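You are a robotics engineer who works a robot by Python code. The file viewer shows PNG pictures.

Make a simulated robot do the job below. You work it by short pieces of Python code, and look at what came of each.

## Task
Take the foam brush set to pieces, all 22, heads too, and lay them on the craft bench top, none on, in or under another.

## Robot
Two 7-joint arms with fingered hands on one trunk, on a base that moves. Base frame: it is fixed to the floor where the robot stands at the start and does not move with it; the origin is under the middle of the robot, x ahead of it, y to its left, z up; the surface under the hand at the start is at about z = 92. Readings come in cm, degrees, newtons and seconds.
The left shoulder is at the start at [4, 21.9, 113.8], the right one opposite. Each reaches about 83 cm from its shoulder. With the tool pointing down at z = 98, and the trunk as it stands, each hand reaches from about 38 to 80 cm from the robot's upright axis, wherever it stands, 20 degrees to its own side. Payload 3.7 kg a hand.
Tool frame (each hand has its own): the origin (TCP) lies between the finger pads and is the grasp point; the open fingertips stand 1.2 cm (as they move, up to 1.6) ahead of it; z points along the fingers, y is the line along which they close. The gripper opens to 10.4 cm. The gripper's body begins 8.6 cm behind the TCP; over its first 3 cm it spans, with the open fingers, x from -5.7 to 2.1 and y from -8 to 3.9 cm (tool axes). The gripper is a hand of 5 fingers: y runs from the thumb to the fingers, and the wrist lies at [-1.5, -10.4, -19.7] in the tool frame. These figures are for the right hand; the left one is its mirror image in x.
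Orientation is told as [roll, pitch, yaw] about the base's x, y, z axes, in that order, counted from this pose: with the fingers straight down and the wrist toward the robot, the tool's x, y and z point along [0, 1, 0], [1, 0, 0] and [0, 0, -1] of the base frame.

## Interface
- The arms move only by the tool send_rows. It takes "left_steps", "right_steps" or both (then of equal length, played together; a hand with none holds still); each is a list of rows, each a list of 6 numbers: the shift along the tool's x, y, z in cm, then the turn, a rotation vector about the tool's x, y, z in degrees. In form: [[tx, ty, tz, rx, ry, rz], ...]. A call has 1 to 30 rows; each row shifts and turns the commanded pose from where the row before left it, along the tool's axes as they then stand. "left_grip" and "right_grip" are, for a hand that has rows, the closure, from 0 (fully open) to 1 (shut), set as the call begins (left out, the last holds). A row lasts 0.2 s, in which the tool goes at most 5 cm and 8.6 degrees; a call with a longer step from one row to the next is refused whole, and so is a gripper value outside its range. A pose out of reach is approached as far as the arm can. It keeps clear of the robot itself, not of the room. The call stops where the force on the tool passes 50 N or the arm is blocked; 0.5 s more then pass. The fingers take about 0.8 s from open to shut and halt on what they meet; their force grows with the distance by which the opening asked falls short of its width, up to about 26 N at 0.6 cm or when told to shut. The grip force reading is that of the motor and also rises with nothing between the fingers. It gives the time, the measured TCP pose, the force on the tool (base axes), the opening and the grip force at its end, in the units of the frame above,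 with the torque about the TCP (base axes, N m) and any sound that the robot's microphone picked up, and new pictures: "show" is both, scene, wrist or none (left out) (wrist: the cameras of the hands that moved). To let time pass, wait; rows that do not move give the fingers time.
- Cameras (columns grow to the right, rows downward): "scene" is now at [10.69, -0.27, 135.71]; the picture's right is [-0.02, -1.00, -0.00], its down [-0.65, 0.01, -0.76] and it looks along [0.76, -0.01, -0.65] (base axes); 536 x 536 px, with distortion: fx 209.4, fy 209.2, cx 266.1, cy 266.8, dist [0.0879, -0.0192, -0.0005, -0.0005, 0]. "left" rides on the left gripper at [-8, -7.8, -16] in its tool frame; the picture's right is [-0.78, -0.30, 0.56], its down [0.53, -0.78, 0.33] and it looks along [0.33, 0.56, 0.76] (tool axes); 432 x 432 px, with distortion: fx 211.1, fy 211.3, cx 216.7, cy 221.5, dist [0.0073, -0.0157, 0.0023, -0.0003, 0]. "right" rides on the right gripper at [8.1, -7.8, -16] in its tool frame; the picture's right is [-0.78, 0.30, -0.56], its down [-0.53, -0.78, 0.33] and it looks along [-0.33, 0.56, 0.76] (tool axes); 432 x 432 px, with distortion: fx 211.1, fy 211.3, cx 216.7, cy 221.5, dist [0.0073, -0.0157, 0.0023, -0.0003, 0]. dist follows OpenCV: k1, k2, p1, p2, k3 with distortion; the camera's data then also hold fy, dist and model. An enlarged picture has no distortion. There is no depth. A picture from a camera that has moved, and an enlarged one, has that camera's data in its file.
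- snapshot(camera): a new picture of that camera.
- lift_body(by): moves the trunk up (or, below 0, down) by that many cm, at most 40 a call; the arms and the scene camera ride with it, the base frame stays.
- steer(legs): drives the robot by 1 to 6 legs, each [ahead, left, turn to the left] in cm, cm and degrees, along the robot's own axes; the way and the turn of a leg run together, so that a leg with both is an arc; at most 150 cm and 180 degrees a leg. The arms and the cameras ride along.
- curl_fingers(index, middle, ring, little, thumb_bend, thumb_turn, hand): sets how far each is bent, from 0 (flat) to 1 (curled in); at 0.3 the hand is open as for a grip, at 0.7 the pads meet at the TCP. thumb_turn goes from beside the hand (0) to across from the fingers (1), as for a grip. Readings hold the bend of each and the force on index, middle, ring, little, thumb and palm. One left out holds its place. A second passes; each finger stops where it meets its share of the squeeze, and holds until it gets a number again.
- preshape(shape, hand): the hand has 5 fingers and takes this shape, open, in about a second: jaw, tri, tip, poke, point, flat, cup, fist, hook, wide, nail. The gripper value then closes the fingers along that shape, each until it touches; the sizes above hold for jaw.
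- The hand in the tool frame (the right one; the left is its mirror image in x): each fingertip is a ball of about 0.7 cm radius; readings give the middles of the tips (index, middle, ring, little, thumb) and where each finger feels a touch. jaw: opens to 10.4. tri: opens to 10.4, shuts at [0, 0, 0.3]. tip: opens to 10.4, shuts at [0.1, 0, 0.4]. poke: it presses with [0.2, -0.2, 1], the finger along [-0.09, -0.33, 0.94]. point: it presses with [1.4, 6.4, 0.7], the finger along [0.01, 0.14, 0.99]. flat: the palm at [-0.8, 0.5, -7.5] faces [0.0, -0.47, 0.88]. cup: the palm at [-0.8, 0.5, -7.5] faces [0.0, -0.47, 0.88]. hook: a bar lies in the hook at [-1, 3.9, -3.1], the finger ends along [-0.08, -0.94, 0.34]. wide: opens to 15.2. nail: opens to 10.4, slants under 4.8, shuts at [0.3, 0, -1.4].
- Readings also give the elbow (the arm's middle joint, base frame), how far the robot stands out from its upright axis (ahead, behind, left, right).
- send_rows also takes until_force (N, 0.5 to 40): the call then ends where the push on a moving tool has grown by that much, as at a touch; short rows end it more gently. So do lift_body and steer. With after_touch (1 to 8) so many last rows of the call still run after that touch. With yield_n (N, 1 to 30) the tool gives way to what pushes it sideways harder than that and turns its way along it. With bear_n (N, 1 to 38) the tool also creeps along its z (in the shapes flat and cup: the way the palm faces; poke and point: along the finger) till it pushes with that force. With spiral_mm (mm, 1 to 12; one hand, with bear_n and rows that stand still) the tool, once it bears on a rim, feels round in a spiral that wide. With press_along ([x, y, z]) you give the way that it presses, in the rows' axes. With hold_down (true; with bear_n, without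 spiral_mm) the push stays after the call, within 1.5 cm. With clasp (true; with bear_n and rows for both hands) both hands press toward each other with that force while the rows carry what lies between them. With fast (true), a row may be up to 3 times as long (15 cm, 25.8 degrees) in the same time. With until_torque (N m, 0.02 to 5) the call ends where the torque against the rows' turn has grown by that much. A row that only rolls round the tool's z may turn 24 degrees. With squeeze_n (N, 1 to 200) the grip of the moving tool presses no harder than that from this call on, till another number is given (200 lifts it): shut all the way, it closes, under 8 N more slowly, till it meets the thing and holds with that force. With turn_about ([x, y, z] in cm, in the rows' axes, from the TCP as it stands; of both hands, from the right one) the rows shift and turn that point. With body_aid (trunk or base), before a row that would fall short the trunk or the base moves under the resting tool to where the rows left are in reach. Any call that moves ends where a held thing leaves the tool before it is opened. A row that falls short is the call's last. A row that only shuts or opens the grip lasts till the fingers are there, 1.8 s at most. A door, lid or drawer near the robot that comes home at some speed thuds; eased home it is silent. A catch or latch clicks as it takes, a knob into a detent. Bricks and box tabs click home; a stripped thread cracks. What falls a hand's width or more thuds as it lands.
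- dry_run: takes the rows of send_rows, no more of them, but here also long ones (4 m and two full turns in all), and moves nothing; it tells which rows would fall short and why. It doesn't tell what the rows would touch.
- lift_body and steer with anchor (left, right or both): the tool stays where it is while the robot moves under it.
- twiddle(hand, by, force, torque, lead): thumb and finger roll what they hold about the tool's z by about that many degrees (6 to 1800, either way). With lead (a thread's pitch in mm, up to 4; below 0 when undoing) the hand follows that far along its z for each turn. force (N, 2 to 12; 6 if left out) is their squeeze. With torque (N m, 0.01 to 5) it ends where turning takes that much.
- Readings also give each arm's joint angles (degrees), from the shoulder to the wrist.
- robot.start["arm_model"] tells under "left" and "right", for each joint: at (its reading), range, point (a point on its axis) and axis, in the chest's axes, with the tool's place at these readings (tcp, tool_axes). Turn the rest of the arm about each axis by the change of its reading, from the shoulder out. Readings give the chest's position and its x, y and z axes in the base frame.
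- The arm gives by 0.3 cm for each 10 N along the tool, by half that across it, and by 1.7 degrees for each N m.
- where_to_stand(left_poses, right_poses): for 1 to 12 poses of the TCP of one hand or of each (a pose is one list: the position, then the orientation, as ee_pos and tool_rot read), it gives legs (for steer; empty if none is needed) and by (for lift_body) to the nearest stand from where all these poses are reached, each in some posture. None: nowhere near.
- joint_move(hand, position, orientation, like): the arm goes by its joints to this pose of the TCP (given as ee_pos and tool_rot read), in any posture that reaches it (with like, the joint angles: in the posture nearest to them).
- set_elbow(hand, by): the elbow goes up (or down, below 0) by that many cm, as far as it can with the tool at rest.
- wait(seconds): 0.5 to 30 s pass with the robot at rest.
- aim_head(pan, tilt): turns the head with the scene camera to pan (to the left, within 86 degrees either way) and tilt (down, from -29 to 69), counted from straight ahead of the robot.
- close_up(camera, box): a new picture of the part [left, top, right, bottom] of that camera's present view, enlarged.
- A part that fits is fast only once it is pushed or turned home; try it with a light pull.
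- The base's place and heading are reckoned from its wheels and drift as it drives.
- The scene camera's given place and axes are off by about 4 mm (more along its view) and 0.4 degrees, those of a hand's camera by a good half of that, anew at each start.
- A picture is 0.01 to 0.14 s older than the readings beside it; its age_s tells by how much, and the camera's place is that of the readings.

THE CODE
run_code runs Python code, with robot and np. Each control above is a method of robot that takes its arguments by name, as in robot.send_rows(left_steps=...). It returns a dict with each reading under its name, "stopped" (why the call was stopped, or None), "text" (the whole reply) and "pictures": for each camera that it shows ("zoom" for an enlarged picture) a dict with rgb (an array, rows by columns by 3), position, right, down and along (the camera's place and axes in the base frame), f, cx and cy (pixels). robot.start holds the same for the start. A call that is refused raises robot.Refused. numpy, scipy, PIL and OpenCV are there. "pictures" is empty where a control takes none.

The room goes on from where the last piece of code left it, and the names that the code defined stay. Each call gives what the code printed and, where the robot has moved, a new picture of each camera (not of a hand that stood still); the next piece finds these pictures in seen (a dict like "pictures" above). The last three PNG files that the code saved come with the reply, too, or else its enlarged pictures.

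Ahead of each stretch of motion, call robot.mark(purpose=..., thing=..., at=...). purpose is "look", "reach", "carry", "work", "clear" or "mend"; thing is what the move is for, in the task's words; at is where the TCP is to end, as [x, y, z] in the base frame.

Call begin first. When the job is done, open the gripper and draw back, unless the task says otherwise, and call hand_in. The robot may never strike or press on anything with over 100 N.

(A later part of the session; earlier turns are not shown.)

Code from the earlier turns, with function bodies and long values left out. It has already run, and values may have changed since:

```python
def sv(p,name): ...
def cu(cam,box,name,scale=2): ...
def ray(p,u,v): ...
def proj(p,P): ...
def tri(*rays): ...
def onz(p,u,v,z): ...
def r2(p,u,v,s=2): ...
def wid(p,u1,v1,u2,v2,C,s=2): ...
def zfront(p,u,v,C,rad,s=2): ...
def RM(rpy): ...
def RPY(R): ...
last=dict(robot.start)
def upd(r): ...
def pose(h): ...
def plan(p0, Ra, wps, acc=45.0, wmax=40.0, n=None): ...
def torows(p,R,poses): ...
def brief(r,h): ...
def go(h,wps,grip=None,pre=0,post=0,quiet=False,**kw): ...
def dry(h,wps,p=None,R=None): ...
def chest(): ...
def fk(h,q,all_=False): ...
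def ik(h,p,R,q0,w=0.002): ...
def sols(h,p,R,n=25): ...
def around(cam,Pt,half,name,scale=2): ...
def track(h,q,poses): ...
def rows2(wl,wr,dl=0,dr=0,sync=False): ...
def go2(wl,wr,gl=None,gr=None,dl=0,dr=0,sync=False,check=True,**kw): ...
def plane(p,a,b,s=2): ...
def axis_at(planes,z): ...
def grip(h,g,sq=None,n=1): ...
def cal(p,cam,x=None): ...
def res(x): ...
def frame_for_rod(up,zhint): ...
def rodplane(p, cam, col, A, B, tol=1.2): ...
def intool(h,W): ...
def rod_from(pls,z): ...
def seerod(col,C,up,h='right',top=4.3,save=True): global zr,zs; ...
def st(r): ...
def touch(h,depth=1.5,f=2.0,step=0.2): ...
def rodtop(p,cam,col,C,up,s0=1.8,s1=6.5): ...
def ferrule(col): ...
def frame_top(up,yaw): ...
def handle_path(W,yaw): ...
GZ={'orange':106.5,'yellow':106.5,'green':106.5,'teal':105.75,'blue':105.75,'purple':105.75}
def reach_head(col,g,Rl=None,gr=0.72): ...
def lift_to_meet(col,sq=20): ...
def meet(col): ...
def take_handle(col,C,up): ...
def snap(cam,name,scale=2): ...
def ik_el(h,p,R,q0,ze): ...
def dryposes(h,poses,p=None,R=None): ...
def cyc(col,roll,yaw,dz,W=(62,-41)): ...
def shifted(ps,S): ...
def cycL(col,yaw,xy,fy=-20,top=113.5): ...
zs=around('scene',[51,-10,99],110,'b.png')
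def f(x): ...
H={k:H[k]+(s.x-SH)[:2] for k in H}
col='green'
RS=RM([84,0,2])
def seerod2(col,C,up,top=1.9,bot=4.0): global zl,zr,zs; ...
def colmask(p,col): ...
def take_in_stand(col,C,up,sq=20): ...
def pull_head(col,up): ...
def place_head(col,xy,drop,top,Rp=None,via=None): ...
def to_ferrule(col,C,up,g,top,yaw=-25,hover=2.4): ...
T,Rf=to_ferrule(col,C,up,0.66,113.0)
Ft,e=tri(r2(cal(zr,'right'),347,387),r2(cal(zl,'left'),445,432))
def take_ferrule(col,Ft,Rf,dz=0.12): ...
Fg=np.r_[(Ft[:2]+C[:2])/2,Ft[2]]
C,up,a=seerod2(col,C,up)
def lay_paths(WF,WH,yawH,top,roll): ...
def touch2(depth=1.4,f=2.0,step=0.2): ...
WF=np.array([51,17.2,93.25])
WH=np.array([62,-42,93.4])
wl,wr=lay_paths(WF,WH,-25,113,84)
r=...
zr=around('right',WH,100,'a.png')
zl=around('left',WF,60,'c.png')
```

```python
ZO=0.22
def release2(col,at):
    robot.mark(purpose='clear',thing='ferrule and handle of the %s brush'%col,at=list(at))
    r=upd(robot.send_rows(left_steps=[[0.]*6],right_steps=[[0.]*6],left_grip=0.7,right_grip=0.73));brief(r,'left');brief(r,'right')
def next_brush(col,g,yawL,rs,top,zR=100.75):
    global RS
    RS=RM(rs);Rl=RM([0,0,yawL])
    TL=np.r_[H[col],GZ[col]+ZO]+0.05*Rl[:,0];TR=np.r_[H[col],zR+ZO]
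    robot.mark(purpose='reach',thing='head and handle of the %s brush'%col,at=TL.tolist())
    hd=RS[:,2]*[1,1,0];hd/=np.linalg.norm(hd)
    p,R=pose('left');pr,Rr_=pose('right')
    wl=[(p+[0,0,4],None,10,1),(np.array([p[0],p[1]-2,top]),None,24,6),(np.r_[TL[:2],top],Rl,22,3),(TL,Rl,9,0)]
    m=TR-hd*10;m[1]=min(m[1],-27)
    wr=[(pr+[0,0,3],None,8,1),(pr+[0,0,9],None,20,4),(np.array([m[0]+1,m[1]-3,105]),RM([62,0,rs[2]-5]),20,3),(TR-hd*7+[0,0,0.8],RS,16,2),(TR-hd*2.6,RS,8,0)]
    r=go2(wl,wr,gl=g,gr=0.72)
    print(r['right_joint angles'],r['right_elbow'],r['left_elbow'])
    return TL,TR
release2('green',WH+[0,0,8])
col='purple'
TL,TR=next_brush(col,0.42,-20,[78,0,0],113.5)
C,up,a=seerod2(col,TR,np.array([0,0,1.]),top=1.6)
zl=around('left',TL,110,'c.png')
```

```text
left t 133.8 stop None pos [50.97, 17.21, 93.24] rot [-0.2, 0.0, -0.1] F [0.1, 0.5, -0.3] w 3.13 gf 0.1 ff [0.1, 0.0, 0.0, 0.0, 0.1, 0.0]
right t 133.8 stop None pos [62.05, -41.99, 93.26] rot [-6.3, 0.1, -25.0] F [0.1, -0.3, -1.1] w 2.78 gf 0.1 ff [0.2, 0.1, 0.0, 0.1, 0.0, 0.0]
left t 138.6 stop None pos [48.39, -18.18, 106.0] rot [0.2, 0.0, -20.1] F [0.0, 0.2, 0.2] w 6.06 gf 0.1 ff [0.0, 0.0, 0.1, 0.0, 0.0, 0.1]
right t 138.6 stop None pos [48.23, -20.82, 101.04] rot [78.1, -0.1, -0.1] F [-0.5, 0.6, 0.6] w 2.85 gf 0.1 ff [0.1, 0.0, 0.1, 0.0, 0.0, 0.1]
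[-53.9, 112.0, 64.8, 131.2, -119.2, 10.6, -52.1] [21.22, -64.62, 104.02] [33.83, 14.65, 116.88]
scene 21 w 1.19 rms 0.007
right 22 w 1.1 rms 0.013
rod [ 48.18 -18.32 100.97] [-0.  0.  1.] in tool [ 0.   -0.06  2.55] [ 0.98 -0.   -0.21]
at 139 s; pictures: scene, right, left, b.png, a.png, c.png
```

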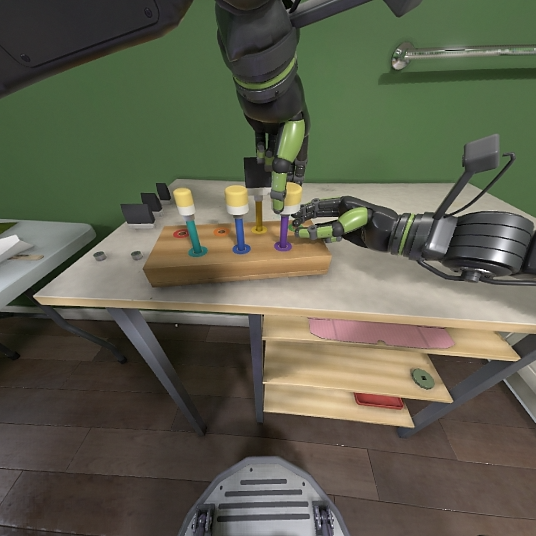

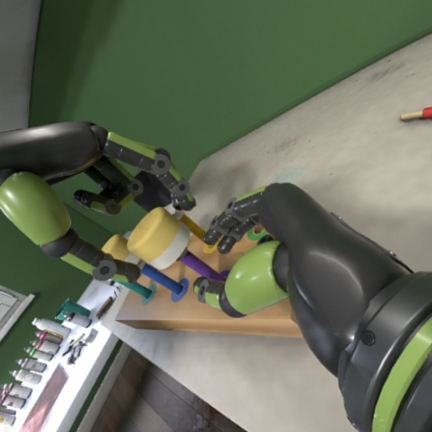

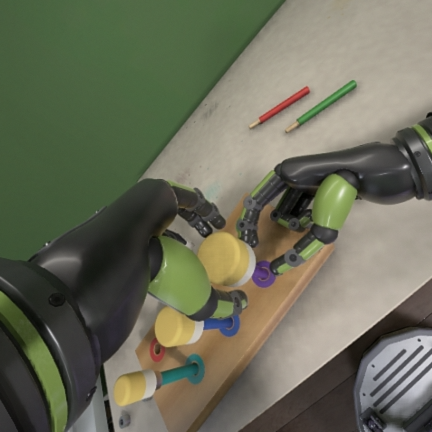

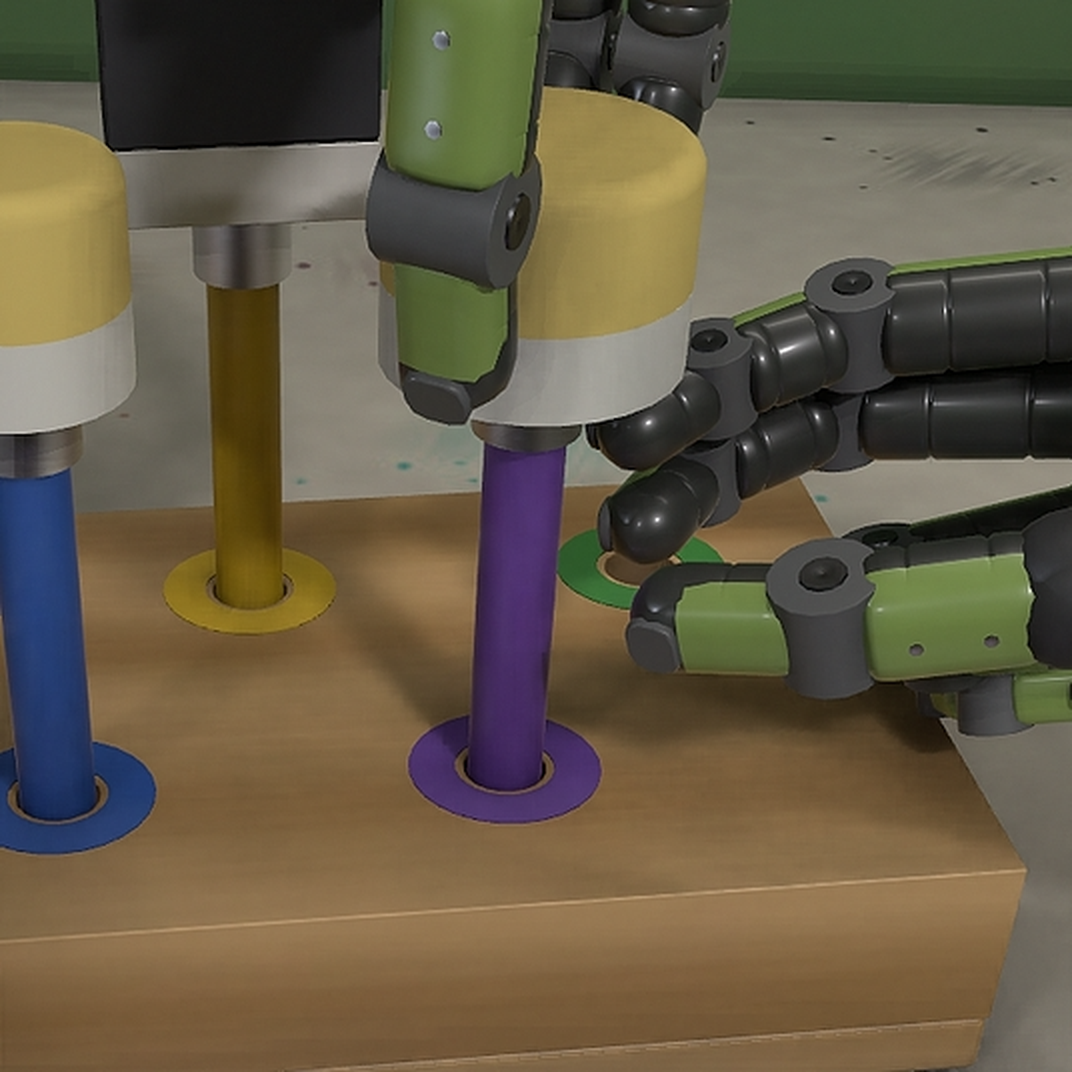

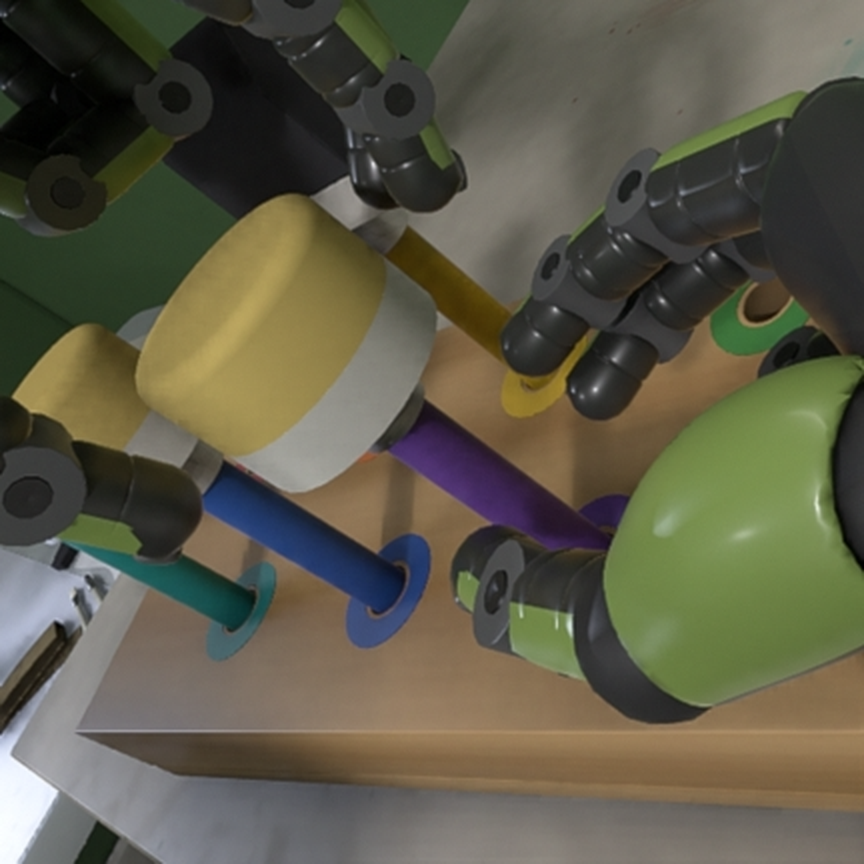

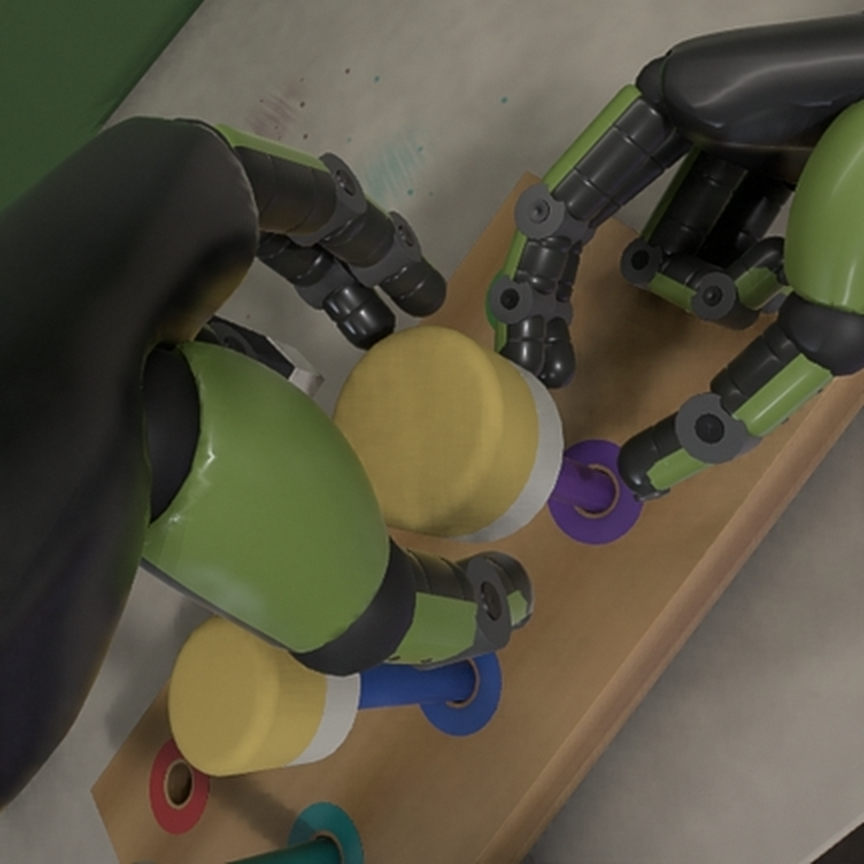

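```python
_go=go
def go(h,wps,**kw):
    p,R=pose(h);d=robot.dry_run(**{h+'_steps':torows(p,R,plan(p,R,wps))[:30]})['text']
    if 'fall short' in d: print(d);raise RuntimeError('short')
    return _go(h,wps,**kw)
def head_off(col,C,up):
    r=upd(robot.send_rows(left_steps=[[0.]*6],left_grip=1.0,squeeze_n=18));brief(r,'left');print(r.get('left_touch'))
    if len([t for t in (r.get('left_touch') or []) if t])<3: raise RuntimeError('head grip')
    C,up,a=seerod2(col,C,up,top=1.6)
    C,up=take_in_stand(col,C,up)
    r=pull_head(col,np.array([0,0,1.]))
    C,up,a=seerod2(col,C,up,top=1.6)
    return C,up
C,up=head_off(col,C,up);print(last['right_joint angles'])
```

```text
left t 139.9 stop None pos [48.38, -18.2, 106.0] rot [0.2, 0.0, -20.2] F [-0.2, -0.4, 0.0] w 3.88 gf 18.0 ff [5.0, 4.2, 0.1, 0.1, 9.5, 0.1]
[[-0.88, 2.12, 0.43], [0.72, 1.99, 0.39], None, None, [0.03, -2.35, 0.27]]
scene 21 w 1.19 rms 0.007
right 20 w 1.08 rms 0.012
rod [ 48.24 -18.33 100.97] [-0.   -0.01  1.  ] in tool [0.   0.   2.58] [ 0.98 -0.   -0.21]
right t 141.7 stop None pos [48.12, -18.52, 100.89] rot [78.1, 0.0, -0.1] F [-0.6, 0.5, 0.5] w 2.85 gf 0.0 ff [0.0, 0.0, 0.0, 0.1, 0.0, 0.1]
scene 12 w 1.17 rms 0.005
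right 14 w 1.12 rms 0.007
rod [ 48.23 -18.34 100.97] [-0.01 -0.02  1.  ] in tool [0.   0.11 0.19] [ 0.97 -0.01 -0.23]
t 143.2 None | L [48.39, -18.21, 106.0] [-0.25, -0.43, 0.01] [9.0, 8.6, 0.0, 0.1, 17.2, 0.0] | R [48.11, -18.55, 100.92] [0.35, -0.04, 0.37] 0.64 [9.0, 10.0, 0.1, 0.2, 18.7, 0.0]
   Rtips [[0.78, 1.13, 0.4], [-0.73, 1.2, 0.44], [0.03, -0.95, 0.37]] touch [[0.78, 0.63, 0.26], [-0.82, 0.67, 0.34], None, None, [0.06, -0.52, 0.45]] []
t 145.2 None | L [48.28, -18.32, 108.18] [0.7, -0.6, 0.7] [8.9, 8.6, 0.1, 0.0, 16.8, 0.0] | R [48.13, -18.57, 100.9] [0.3, 0.8, 0.0] 0.64 [9.3, 10.2, 0.0, 0.0, 19.4, 0.1]
   Rtips [[0.78, 1.13, 0.4], [-0.81, 1.05, 0.38], [0.08, -0.99, 0.35]] touch [[0.74, 0.62, 0.28], [-0.83, 0.65, 0.44], None, None, [0.1, -0.53, 0.41]] ['heard: pop']
scene 13 w 1.19 rms 0.007
right 13 w 1.21 rms 0.024
rod [ 48.26 -18.38 100.97] [ 0.04 -0.02  1.  ] in tool [0.   0.13 0.19] [ 0.97  0.04 -0.22]
[-59.6, 115.5, 71.5, 131.6, -131.1, 14.7, -39.5]
at 145 s; pictures: scene, right, left, b.png, a.png
```

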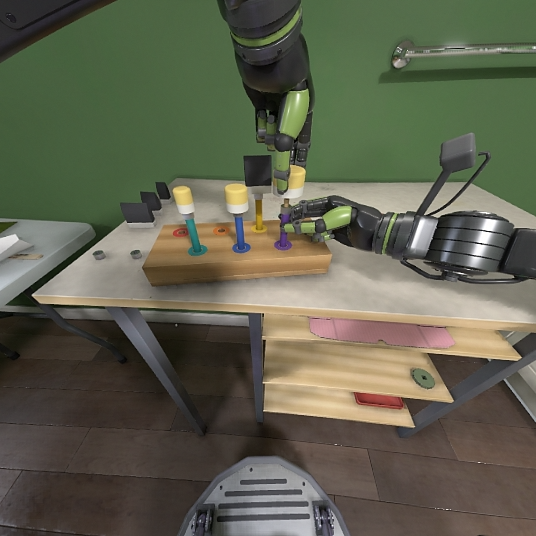

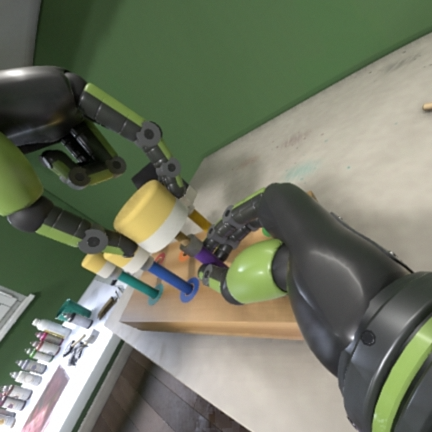

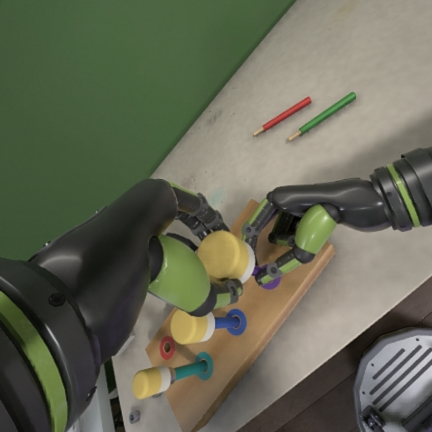

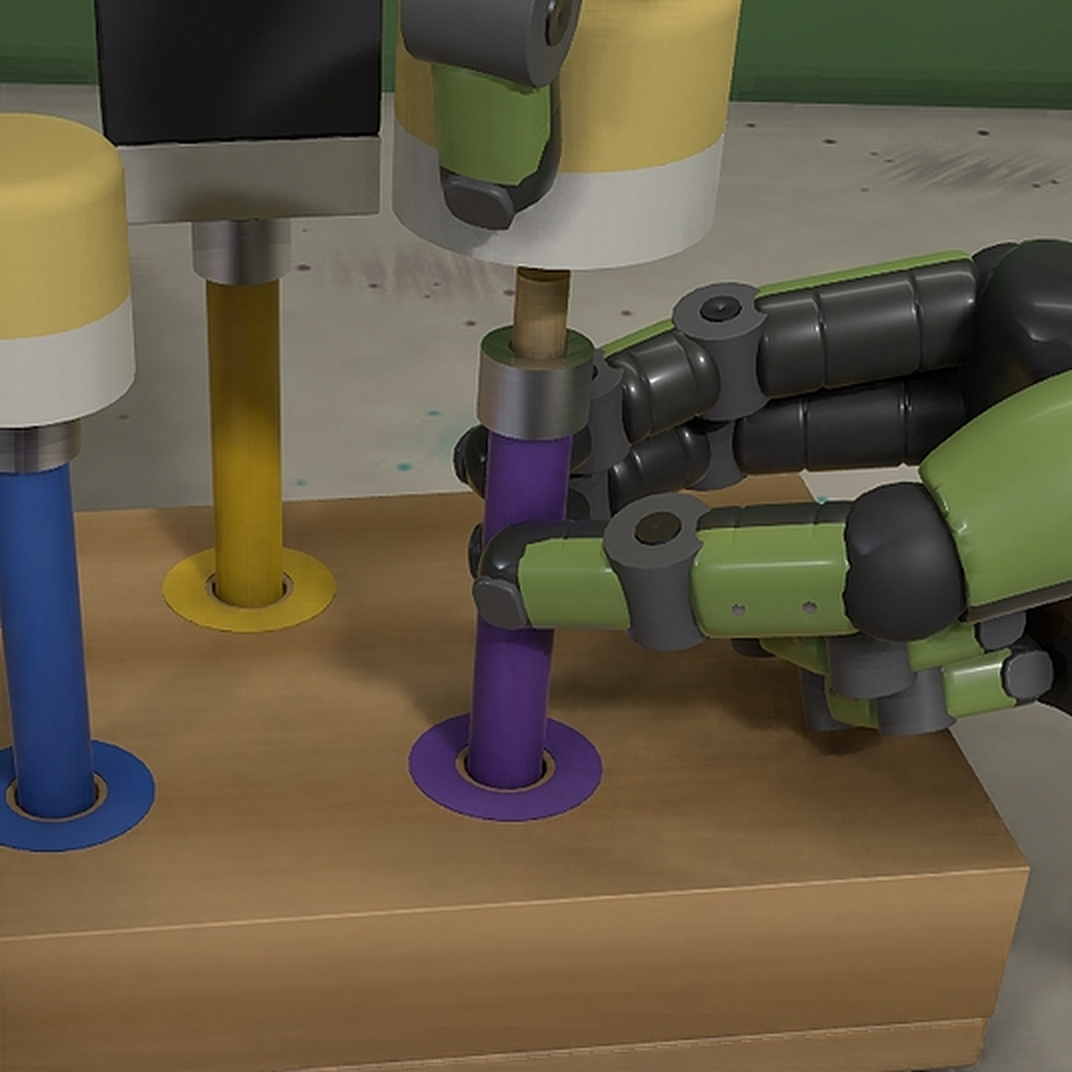

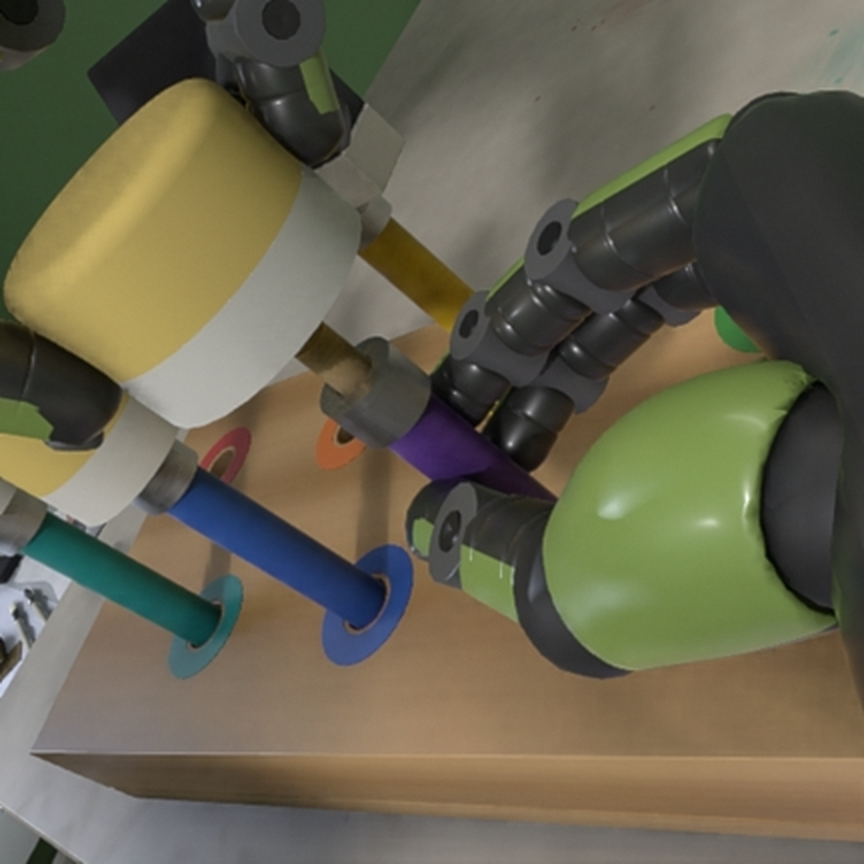

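```python
def to_ferrule(col,g,top,yaw,via):
    global C,up
    C,up,a=seerod2(col,C,up,top=1.6)
    Ft=C+up*((103.72+ZO-C[2])/up[2]);Rf=RM([0,0,yaw]);T=Ft+[0,0,0.1]+0.03*Rf[:,0]
    p,R=pose('left');pr,Rr_=pose('right')
    robot.mark(purpose='clear',thing='head of the %s brush'%col,at=(p+[0,0,7]).tolist())
    grip('left',g)
    robot.mark(purpose='reach',thing='ferrule of the %s brush'%col,at=T.tolist())
    wl=[(p+[0,0,5],None,12,1.5),(np.array([p[0]-4,p[1]-1,top-3]),None,22,5),(np.array(via,float),Rf,22,5),(np.r_[T[:2],top],Rf,16,2),(T+[0,0,2.5],Rf,8,0.5),(T,Rf,4,0)]
    return T,Rf,wl
def ferrule_off(col,T,Rf):
    p,R=pose('left');e=R.T@(T-p);print('err',e)
    if abs(e[0])>0.2 or abs(e[2])>0.17 or abs(e[1])>0.35: go('left',[(T,Rf,3,0)])
    r=upd(robot.send_rows(left_steps=[[0.]*6],left_grip=1.0,squeeze_n=4));brief(r,'left');print(r.get('left_touch'))
    tt=[t for t in (r.get('left_touch') or []) if t]
    if len(tt)<3 or r['left_grip_width']<0.55: raise RuntimeError('poor ferrule grip')
    p,R=pose('left')
    robot.mark(purpose='work',thing='ferrule of the %s brush'%col,at=(p+[0,0,3.4]).tolist())
    r=go('left',[(p+up*3.4,None,5,0)]);print(r.get('left_touch'),r.get('right_touch'))
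W=place_head(col,(73.5,2.5),2.05,112.7,via=[52,-3,112.7])
zl=around('left',W,110,'d.png')
T,Rf,wl=to_ferrule(col,0.45,112.5,18,[52,-6,112.5])
pr,Rr_=pose('right')
L,Rw=rows2(wl,[(pr,None,5,0)]);print(len(L),robot.dry_run(left_steps=L[:30],right_steps=Rw[:30])['text'][:200])
# keep the wide opening until the fingers are above the head, narrow on the way
r=upd(robot.send_rows(left_steps=L[:5]));r=upd(robot.send_rows(left_steps=L[5:],left_grip=0.72));brief(r,'left');print(r['right_finger forces'])
C,up,a=seerod2(col,C,up,top=1.6);zl=around('left',T,70,'c.png')
```

```text
left t 148.7 stop None pos [73.36, 2.55, 94.61] rot [0.0, 0.0, 0.2] F [-0.8, 0.8, -0.6] w 3.7 gf 7.0 ff [3.5, 3.4, 0.1, 0.0, 6.8, 0.0]
right t 148.7 stop None pos [48.13, -18.52, 100.91] rot [78.1, 0.0, -0.1] F [1.0, -0.7, 1.2] w 0.78 gf 7.0 ff [2.7, 4.7, 0.0, 0.1, 7.2, 0.1]
[[0.77, 1.18, 0.41], [-0.78, 1.21, 0.47], [-2.49, -0.44, -6.53], [-3.7, -0.67, -7.09], [0.01, -1.07, 0.29]] [[0.72, 0.68, 0.29], [-0.78, 0.69, 0.54], None, None, [0.04, -0.59, 0.41]]
left t 150.3 stop stopped in row 6 (left hand): the force on the tool changed by as much as was asked; the commanded pose now lies on the row's line, as far along as the tool got pos [73.5, 2.75, 93.92] rot [0.0, 0.0, 0.2] F [-0.6, -0.3, 2.0] w 3.7 gf 7.1 ff [3.7, 3.5, 0.1, 0.0, 6.9, 0.0]
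scene 13 w 1.18 rms 0.011
right 13 w 1.22 rms 0.024
rod [ 48.24 -18.33 100.97] [ 0.05 -0.01  1.  ] in tool [0.  0.1 0.2] [ 0.97  0.05 -0.22]
left t 151.6 stop None pos [73.53, 2.66, 93.99] rot [0.0, 0.0, 0.2] F [0.2, -0.1, 0.0] w 5.76 gf 0.1 ff [0.0, 0.0, 0.0, 0.0, 0.0, 0.0]
20 every row is in reach
left fingertips at the last pose, as now bent (base frame): [[51.9, -18.1, 103.7], [51.4, -16.4, 103.7], [46.7, -16.2, 109.8], [46.4, -15.0, 110.5], [44.7, -19.4, 103.8]]
right f
left t 156.5 stop None pos [48.31, -18.32, 103.89] rot [0.0, 0.3, 17.6] F [0.5, 0.0, 0.4] w 2.89 gf 0.0 ff [0.0, 0.0, 0.0, 0.0, 0.1, 0.0]
[2.8, 4.7, 0.0, 0.0, 7.3, 0.0]
scene 12 w 1.17 rms 0.008
right 11 w 1.19 rms 0.016
rod [ 48.25 -18.37 100.97] [ 0.06 -0.01  1.  ] in tool [0.   0.01 0.26] [ 0.97  0.06 -0.22]
at 156 s; pictures: scene, left, b.png, a.png, c.png
```

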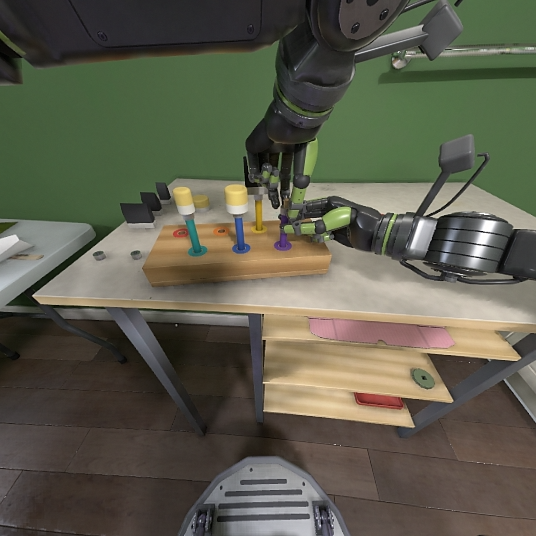

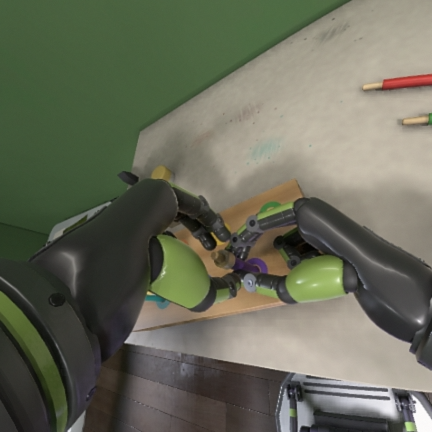

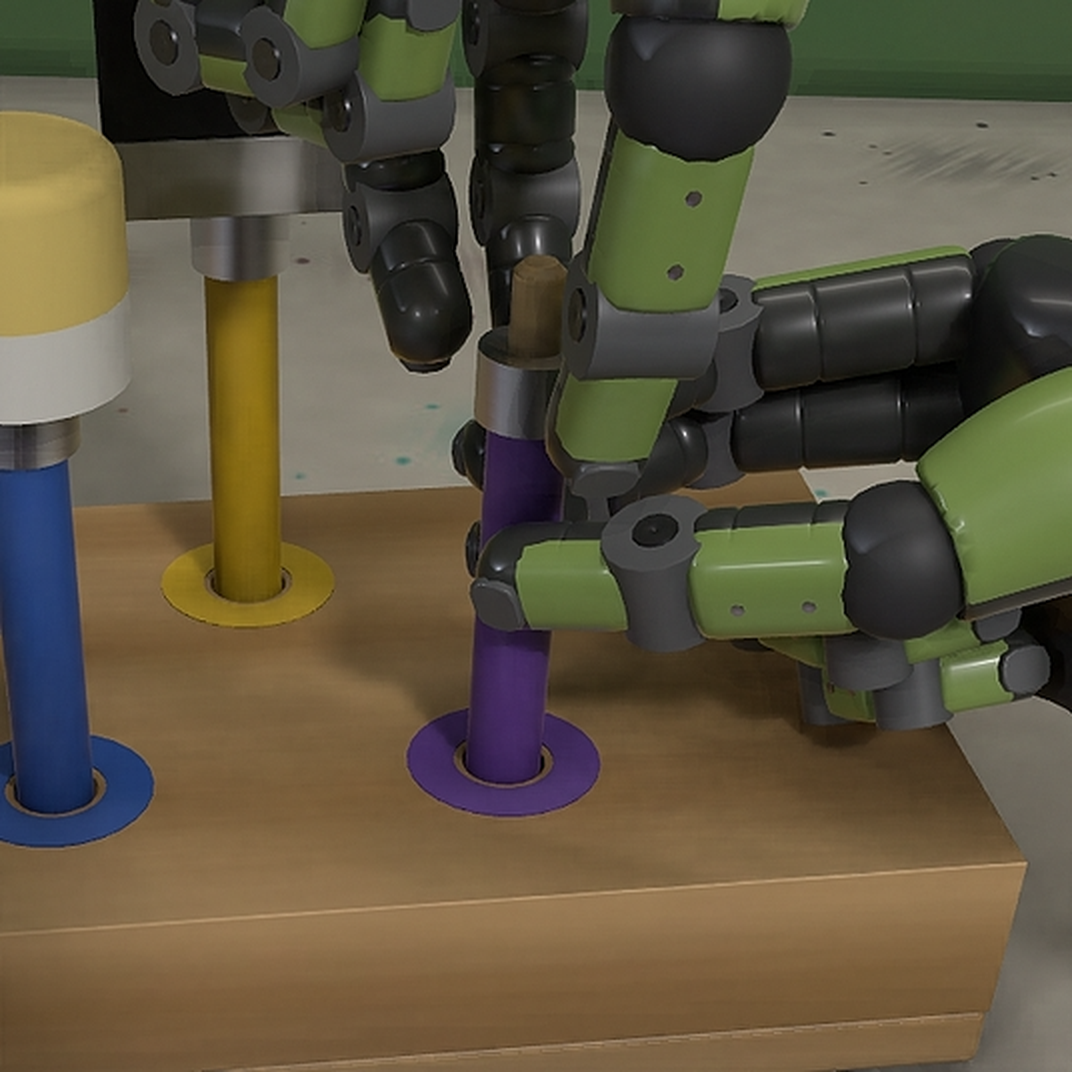

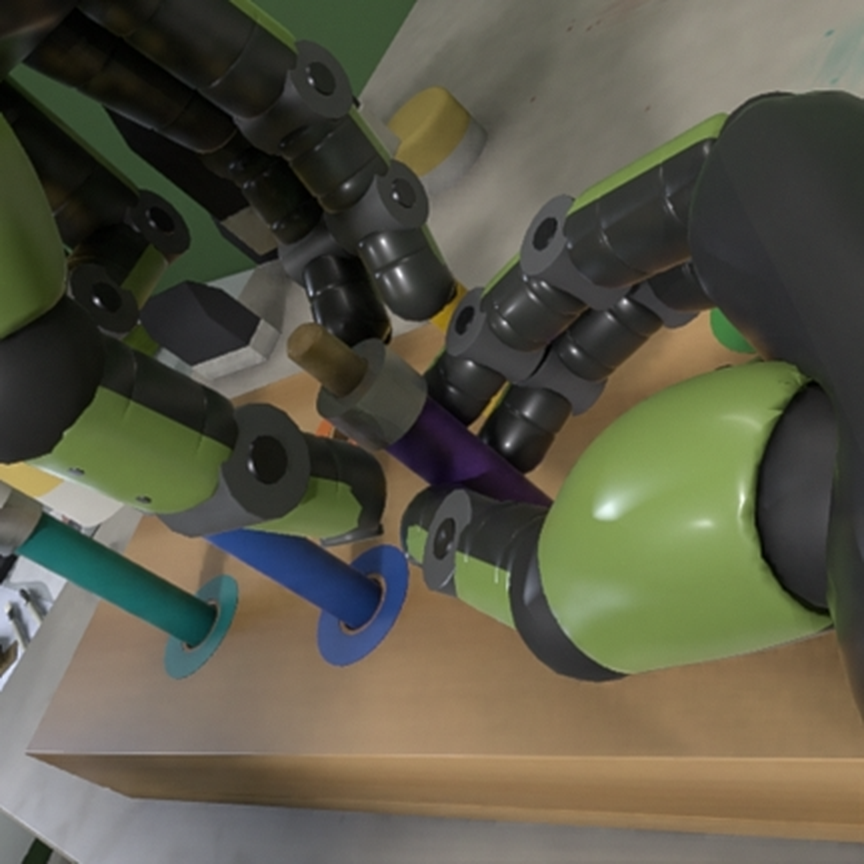

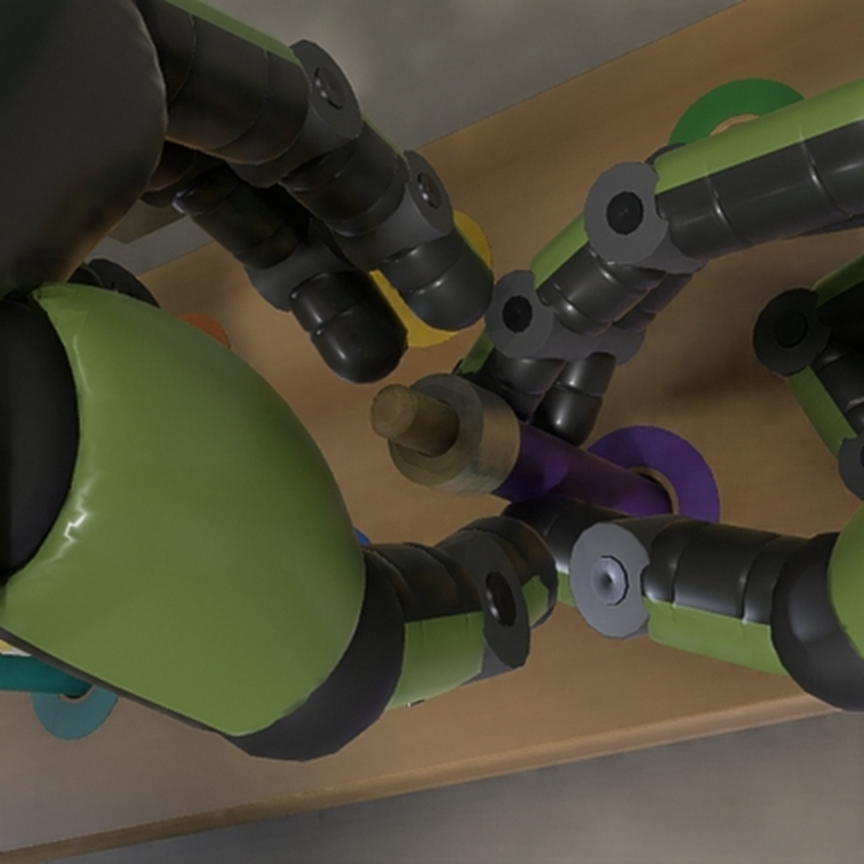

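```python
ferrule_off(col,T,Rf)
zl=around('left',T+[0,0,3.4],70,'c.png')
WF=np.array([51,13.9,93.3]);WH=np.array([55,-42,93.35])
robot.mark(purpose='carry',thing='ferrule and handle of the purple brush',at=WH.tolist())
wl,wr=lay_paths(WF,WH,-25,112.3,78)
r=go2(wl,wr,dr=2);print(r['right_joint angles'],r['right_elbow'],r.get('right_touch'))
if not r['stopped']:
    r=touch('right',1.6);r=touch('left',1.4)
zr=around('right',WH,100,'a.png');zl=around('left',WF,90,'b.png')
```

```text
err [-0.04  0.06 -0.15]
left t 158.0 stop None pos [48.29, -18.32, 103.93] rot [0.0, 0.3, 17.6] F [-0.4, -0.2, -0.4] w 0.77 gf 3.7 ff [1.7, 1.5, 0.1, 0.1, 3.3, 0.0]
[[-0.46, 0.61, 0.42], [0.49, 0.86, 0.38], None, None, [0.01, -0.68, 0.2]]
left t 159.2 stop None pos [48.42, -18.36, 107.42] rot [0.0, 0.4, 17.6] F [1.2, -0.9, 0.5] w 0.82 gf 3.6 ff [2.2, 1.9, 0.0, 0.0, 3.3, 0.0]
[[-0.46, 0.65, 0.41], [0.51, 0.86, 0.4], None, None, [0.13, -0.74, 0.31]] [[0.94, 0.66, 0.25], [-0.79, 0.7, 0.49], None, None, [-0.02, -0.61, 0.35]]
left t 165.0 stop None pos [51.0, 13.84, 93.96] rot [-0.1, -0.3, 0.6] F [-0.5, 0.0, 0.3] w 0.81 gf 3.9 ff [2.5, 1.8, 0.1, 0.0, 3.2, 0.0]
right t 165.0 stop None pos [55.07, -42.07, 93.95] rot [-12.0, 0.0, -25.0] F [-0.1, 0.0, 1.0] w 0.71 gf 7.0 ff [2.8, 3.8, 0.0, 0.0, 6.8, 0.0]
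[-38.0, 138.1, 52.8, 104.4, -93.2, 84.6, -107.1] [25.68, -55.94, 115.39] [[0.89, 0.72, 0.24], [-0.71, 0.71, 0.49], None, None, [0.01, -0.51, 0.4]]
right t 166.5 stop stopped in row 5 (right hand): the force on the tool changed by as much as was asked; the commanded pose now lies on the row's line, as far along as the tool got pos [55.12, -41.98, 93.38] rot [-12.0, -0.1, -25.0] F [-1.0, 0.6, 0.1] w 0.71 gf 7.4 ff [3.3, 3.9, 0.1, 0.0, 6.8, 0.0]
left t 168.2 stop stopped in row 6 (left hand): the force on the tool changed by as much as was asked; the commanded pose now lies on the row's line, as far along as the tool got pos [50.86, 13.78, 93.23] rot [-0.1, -0.3, 0.5] F [-0.4, -0.5, 0.6] w 0.81 gf 4.4 ff [2.7, 1.9, 0.0, 0.0, 4.1, 0.0]
at 168 s; pictures: scene, right, left, c.png, a.png, b.png
```

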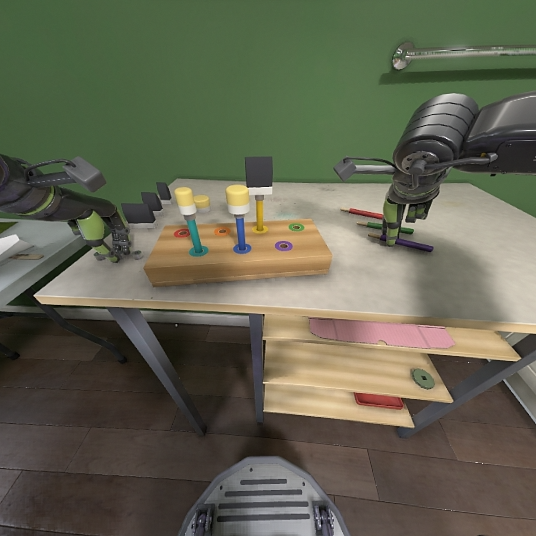

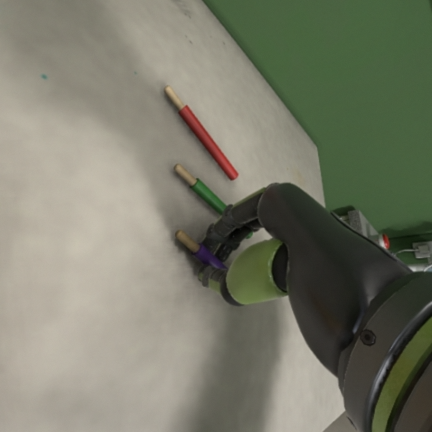

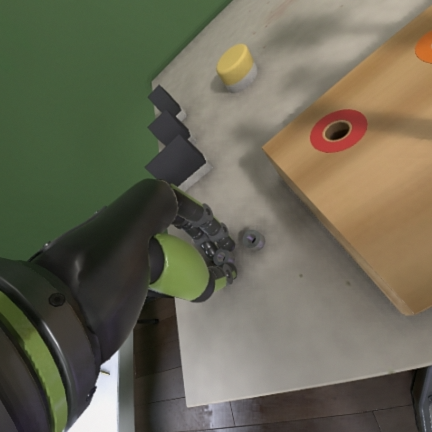

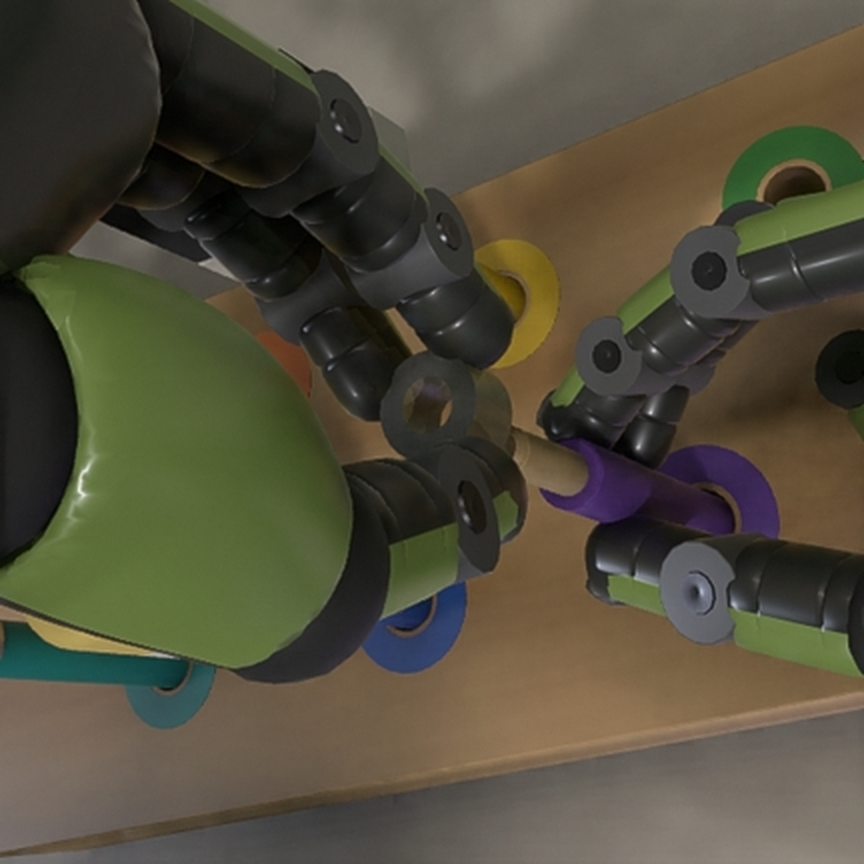

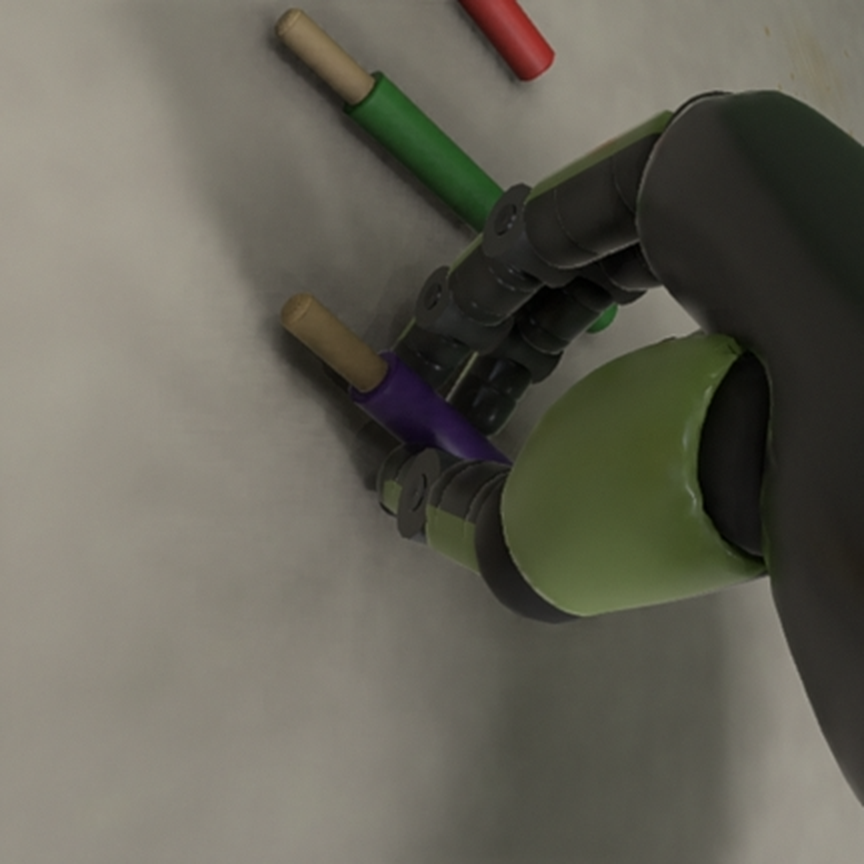

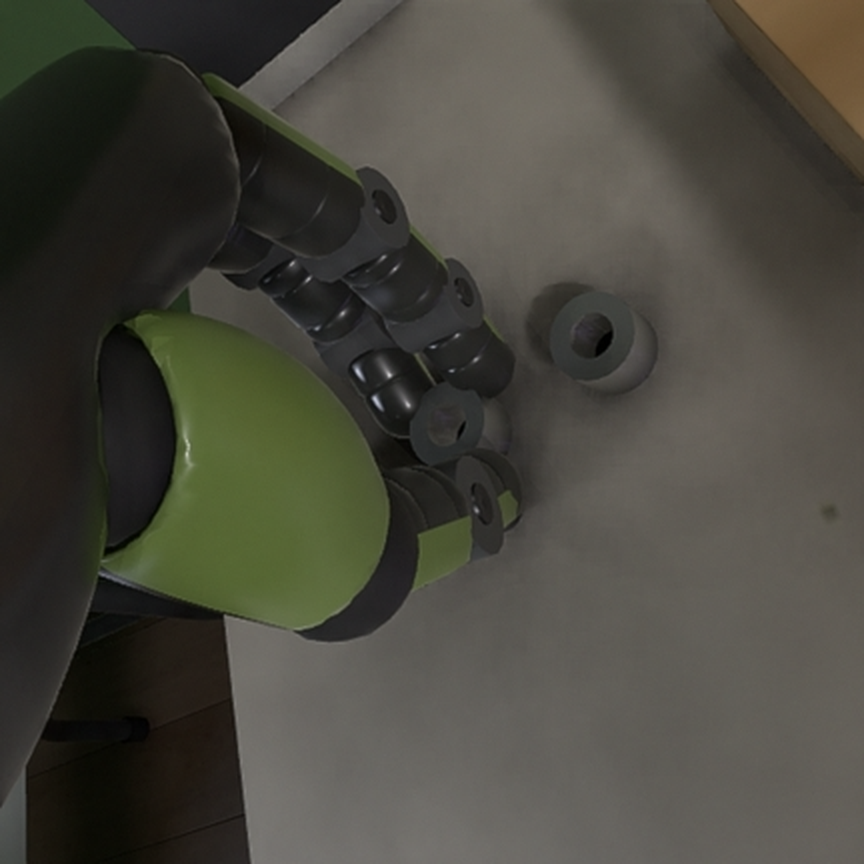

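```python
release2('purple',WH+[0,0,8])
col='yellow'
TL,TR=next_brush(col,0.62,6.3,[78,0,0],114.0)
C,up,a=seerod2(col,TR,np.array([0,0,1.]),top=1.6)
zl=around('left',TL,110,'c.png')
if a is not None and abs(a[2]-2.6)<0.5 and abs(a[1])<0.5 and not last['stopped']:
    C,up=head_off(col,C,up);print(last['right_joint angles'])
```

```text
left t 169.7 stop None pos [50.85, 13.8, 93.24] rot [-0.1, -0.3, 0.5] F [-0.5, -0.3, 0.1] w 3.04 gf 0.3 ff [0.0, 0.0, 0.1, 0.0, 0.5, 0.0]
right t 169.7 stop None pos [55.12, -41.98, 93.38] rot [-12.0, -0.1, -25.0] F [0.2, 0.2, 0.2] w 2.9 gf 0.0 ff [0.2, 0.0, 0.0, 0.1, 0.0, 0.0]
left t 174.8 stop None pos [54.33, -13.76, 106.75] rot [0.2, 0.0, 6.2] F [-0.2, -0.4, 0.2] w 3.77 gf 0.1 ff [0.0, 0.0, 0.0, 0.0, 0.0, 0.0]
right t 174.8 stop None pos [54.34, -16.58, 100.91] rot [77.9, 0.0, 0.1] F [0.0, -0.6, -0.8] w 2.8 gf 0.0 ff [0.0, 0.0, 0.0, 0.0, 0.0, 0.0]
[-40.5, 135.5, 41.6, 118.4, -57.3, -12.4, -103.3] [26.18, -57.23, 113.8] [32.83, 12.57, 118.38]
scene 22 w 1.22 rms 0.007
right 22 w 1.13 rms 0.007
rod [ 54.24 -13.91 100.97] [-0. -0.  1.] in tool [ 0.   -0.09  2.73] [ 0.98 -0.   -0.21]
left t 176.1 stop None pos [54.35, -13.8, 106.72] rot [0.2, 0.0, 6.2] F [0.1, 0.0, 0.8] w 1.03 gf 18.0 ff [6.6, 4.4, 0.0, 0.0, 10.9, 0.0]
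[[-0.92, 0.6, 0.53], [0.93, 0.78, 0.47], None, None, [0.0, -1.07, 0.22]]
scene 22 w 1.23 rms 0.012
right 22 w 1.13 rms 0.011
rod [ 54.19 -13.94 100.97] [ 0. -0.  1.] in tool [ 0.   -0.17  2.72] [ 0.98  0.   -0.21]
right t 177.3 stop None pos [54.2, -14.27, 101.04] rot [77.9, 0.0, 0.1] F [0.5, -0.3, 0.0] w 2.8 gf 0.0 ff [0.0, 0.0, 0.0, 0.0, 0.0, 0.0]
scene 13 w 1.24 rms 0.016
right 21 w 1.14 rms 0.016
rod [ 54.31 -13.93 100.97] [-0.   -0.01  1.  ] in tool [0.   0.11 0.35] [ 0.97 -0.   -0.22]
t 178.9 None | L [54.34, -13.78, 106.74] [0.27, -0.23, 0.13] [11.6, 7.9, 0.0, 0.1, 19.0, 0.1] | R [54.32, -14.12, 100.89] [0.06, 0.19, -0.08] 0.82 [8.4, 9.9, 0.0, 0.0, 18.5, 0.1]
   Rtips [[0.95, 1.03, 0.43], [-0.82, 1.17, 0.4], [0.02, -1.06, 0.27]] touch [[0.88, 0.58, 0.13], [-0.76, 0.6, 0.45], None, None, [-0.05, -0.56, 0.29]] []
t 181.0 None | L [54.6, -13.8, 109.12] [-0.2, 0.0, 0.3] [12.0, 6.9, 0.0, 0.1, 19.0, 0.0] | R [54.36, -14.17, 100.87] [-0.4, -0.1, 0.5] 0.7 [8.6, 10.6, 0.0, 0.0, 19.1, 0.0]
   Rtips [[0.88, 1.1, 0.42], [-0.82, 1.17, 0.4], [0.14, -1.17, 0.27]] touch [[0.76, 0.66, 0.3], [-0.87, 0.6, 0.38], None, None, [0.15, -0.59, 0.23]] ['heard: pop']
scene 15 w 1.21 rms 0.016
right 11 w 1.19 rms 0.019
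rod [ 54.5  -14.03 100.97] [ 0.04 -0.02  1.  ] in tool [0.   0.13 0.14] [ 0.97  0.04 -0.23]
[-38.8, 141.5, 39.8, 118.6, -50.2, -16.8, -106.0]
at 181 s; pictures: scene, right, left, c.png, b.png, a.png
```

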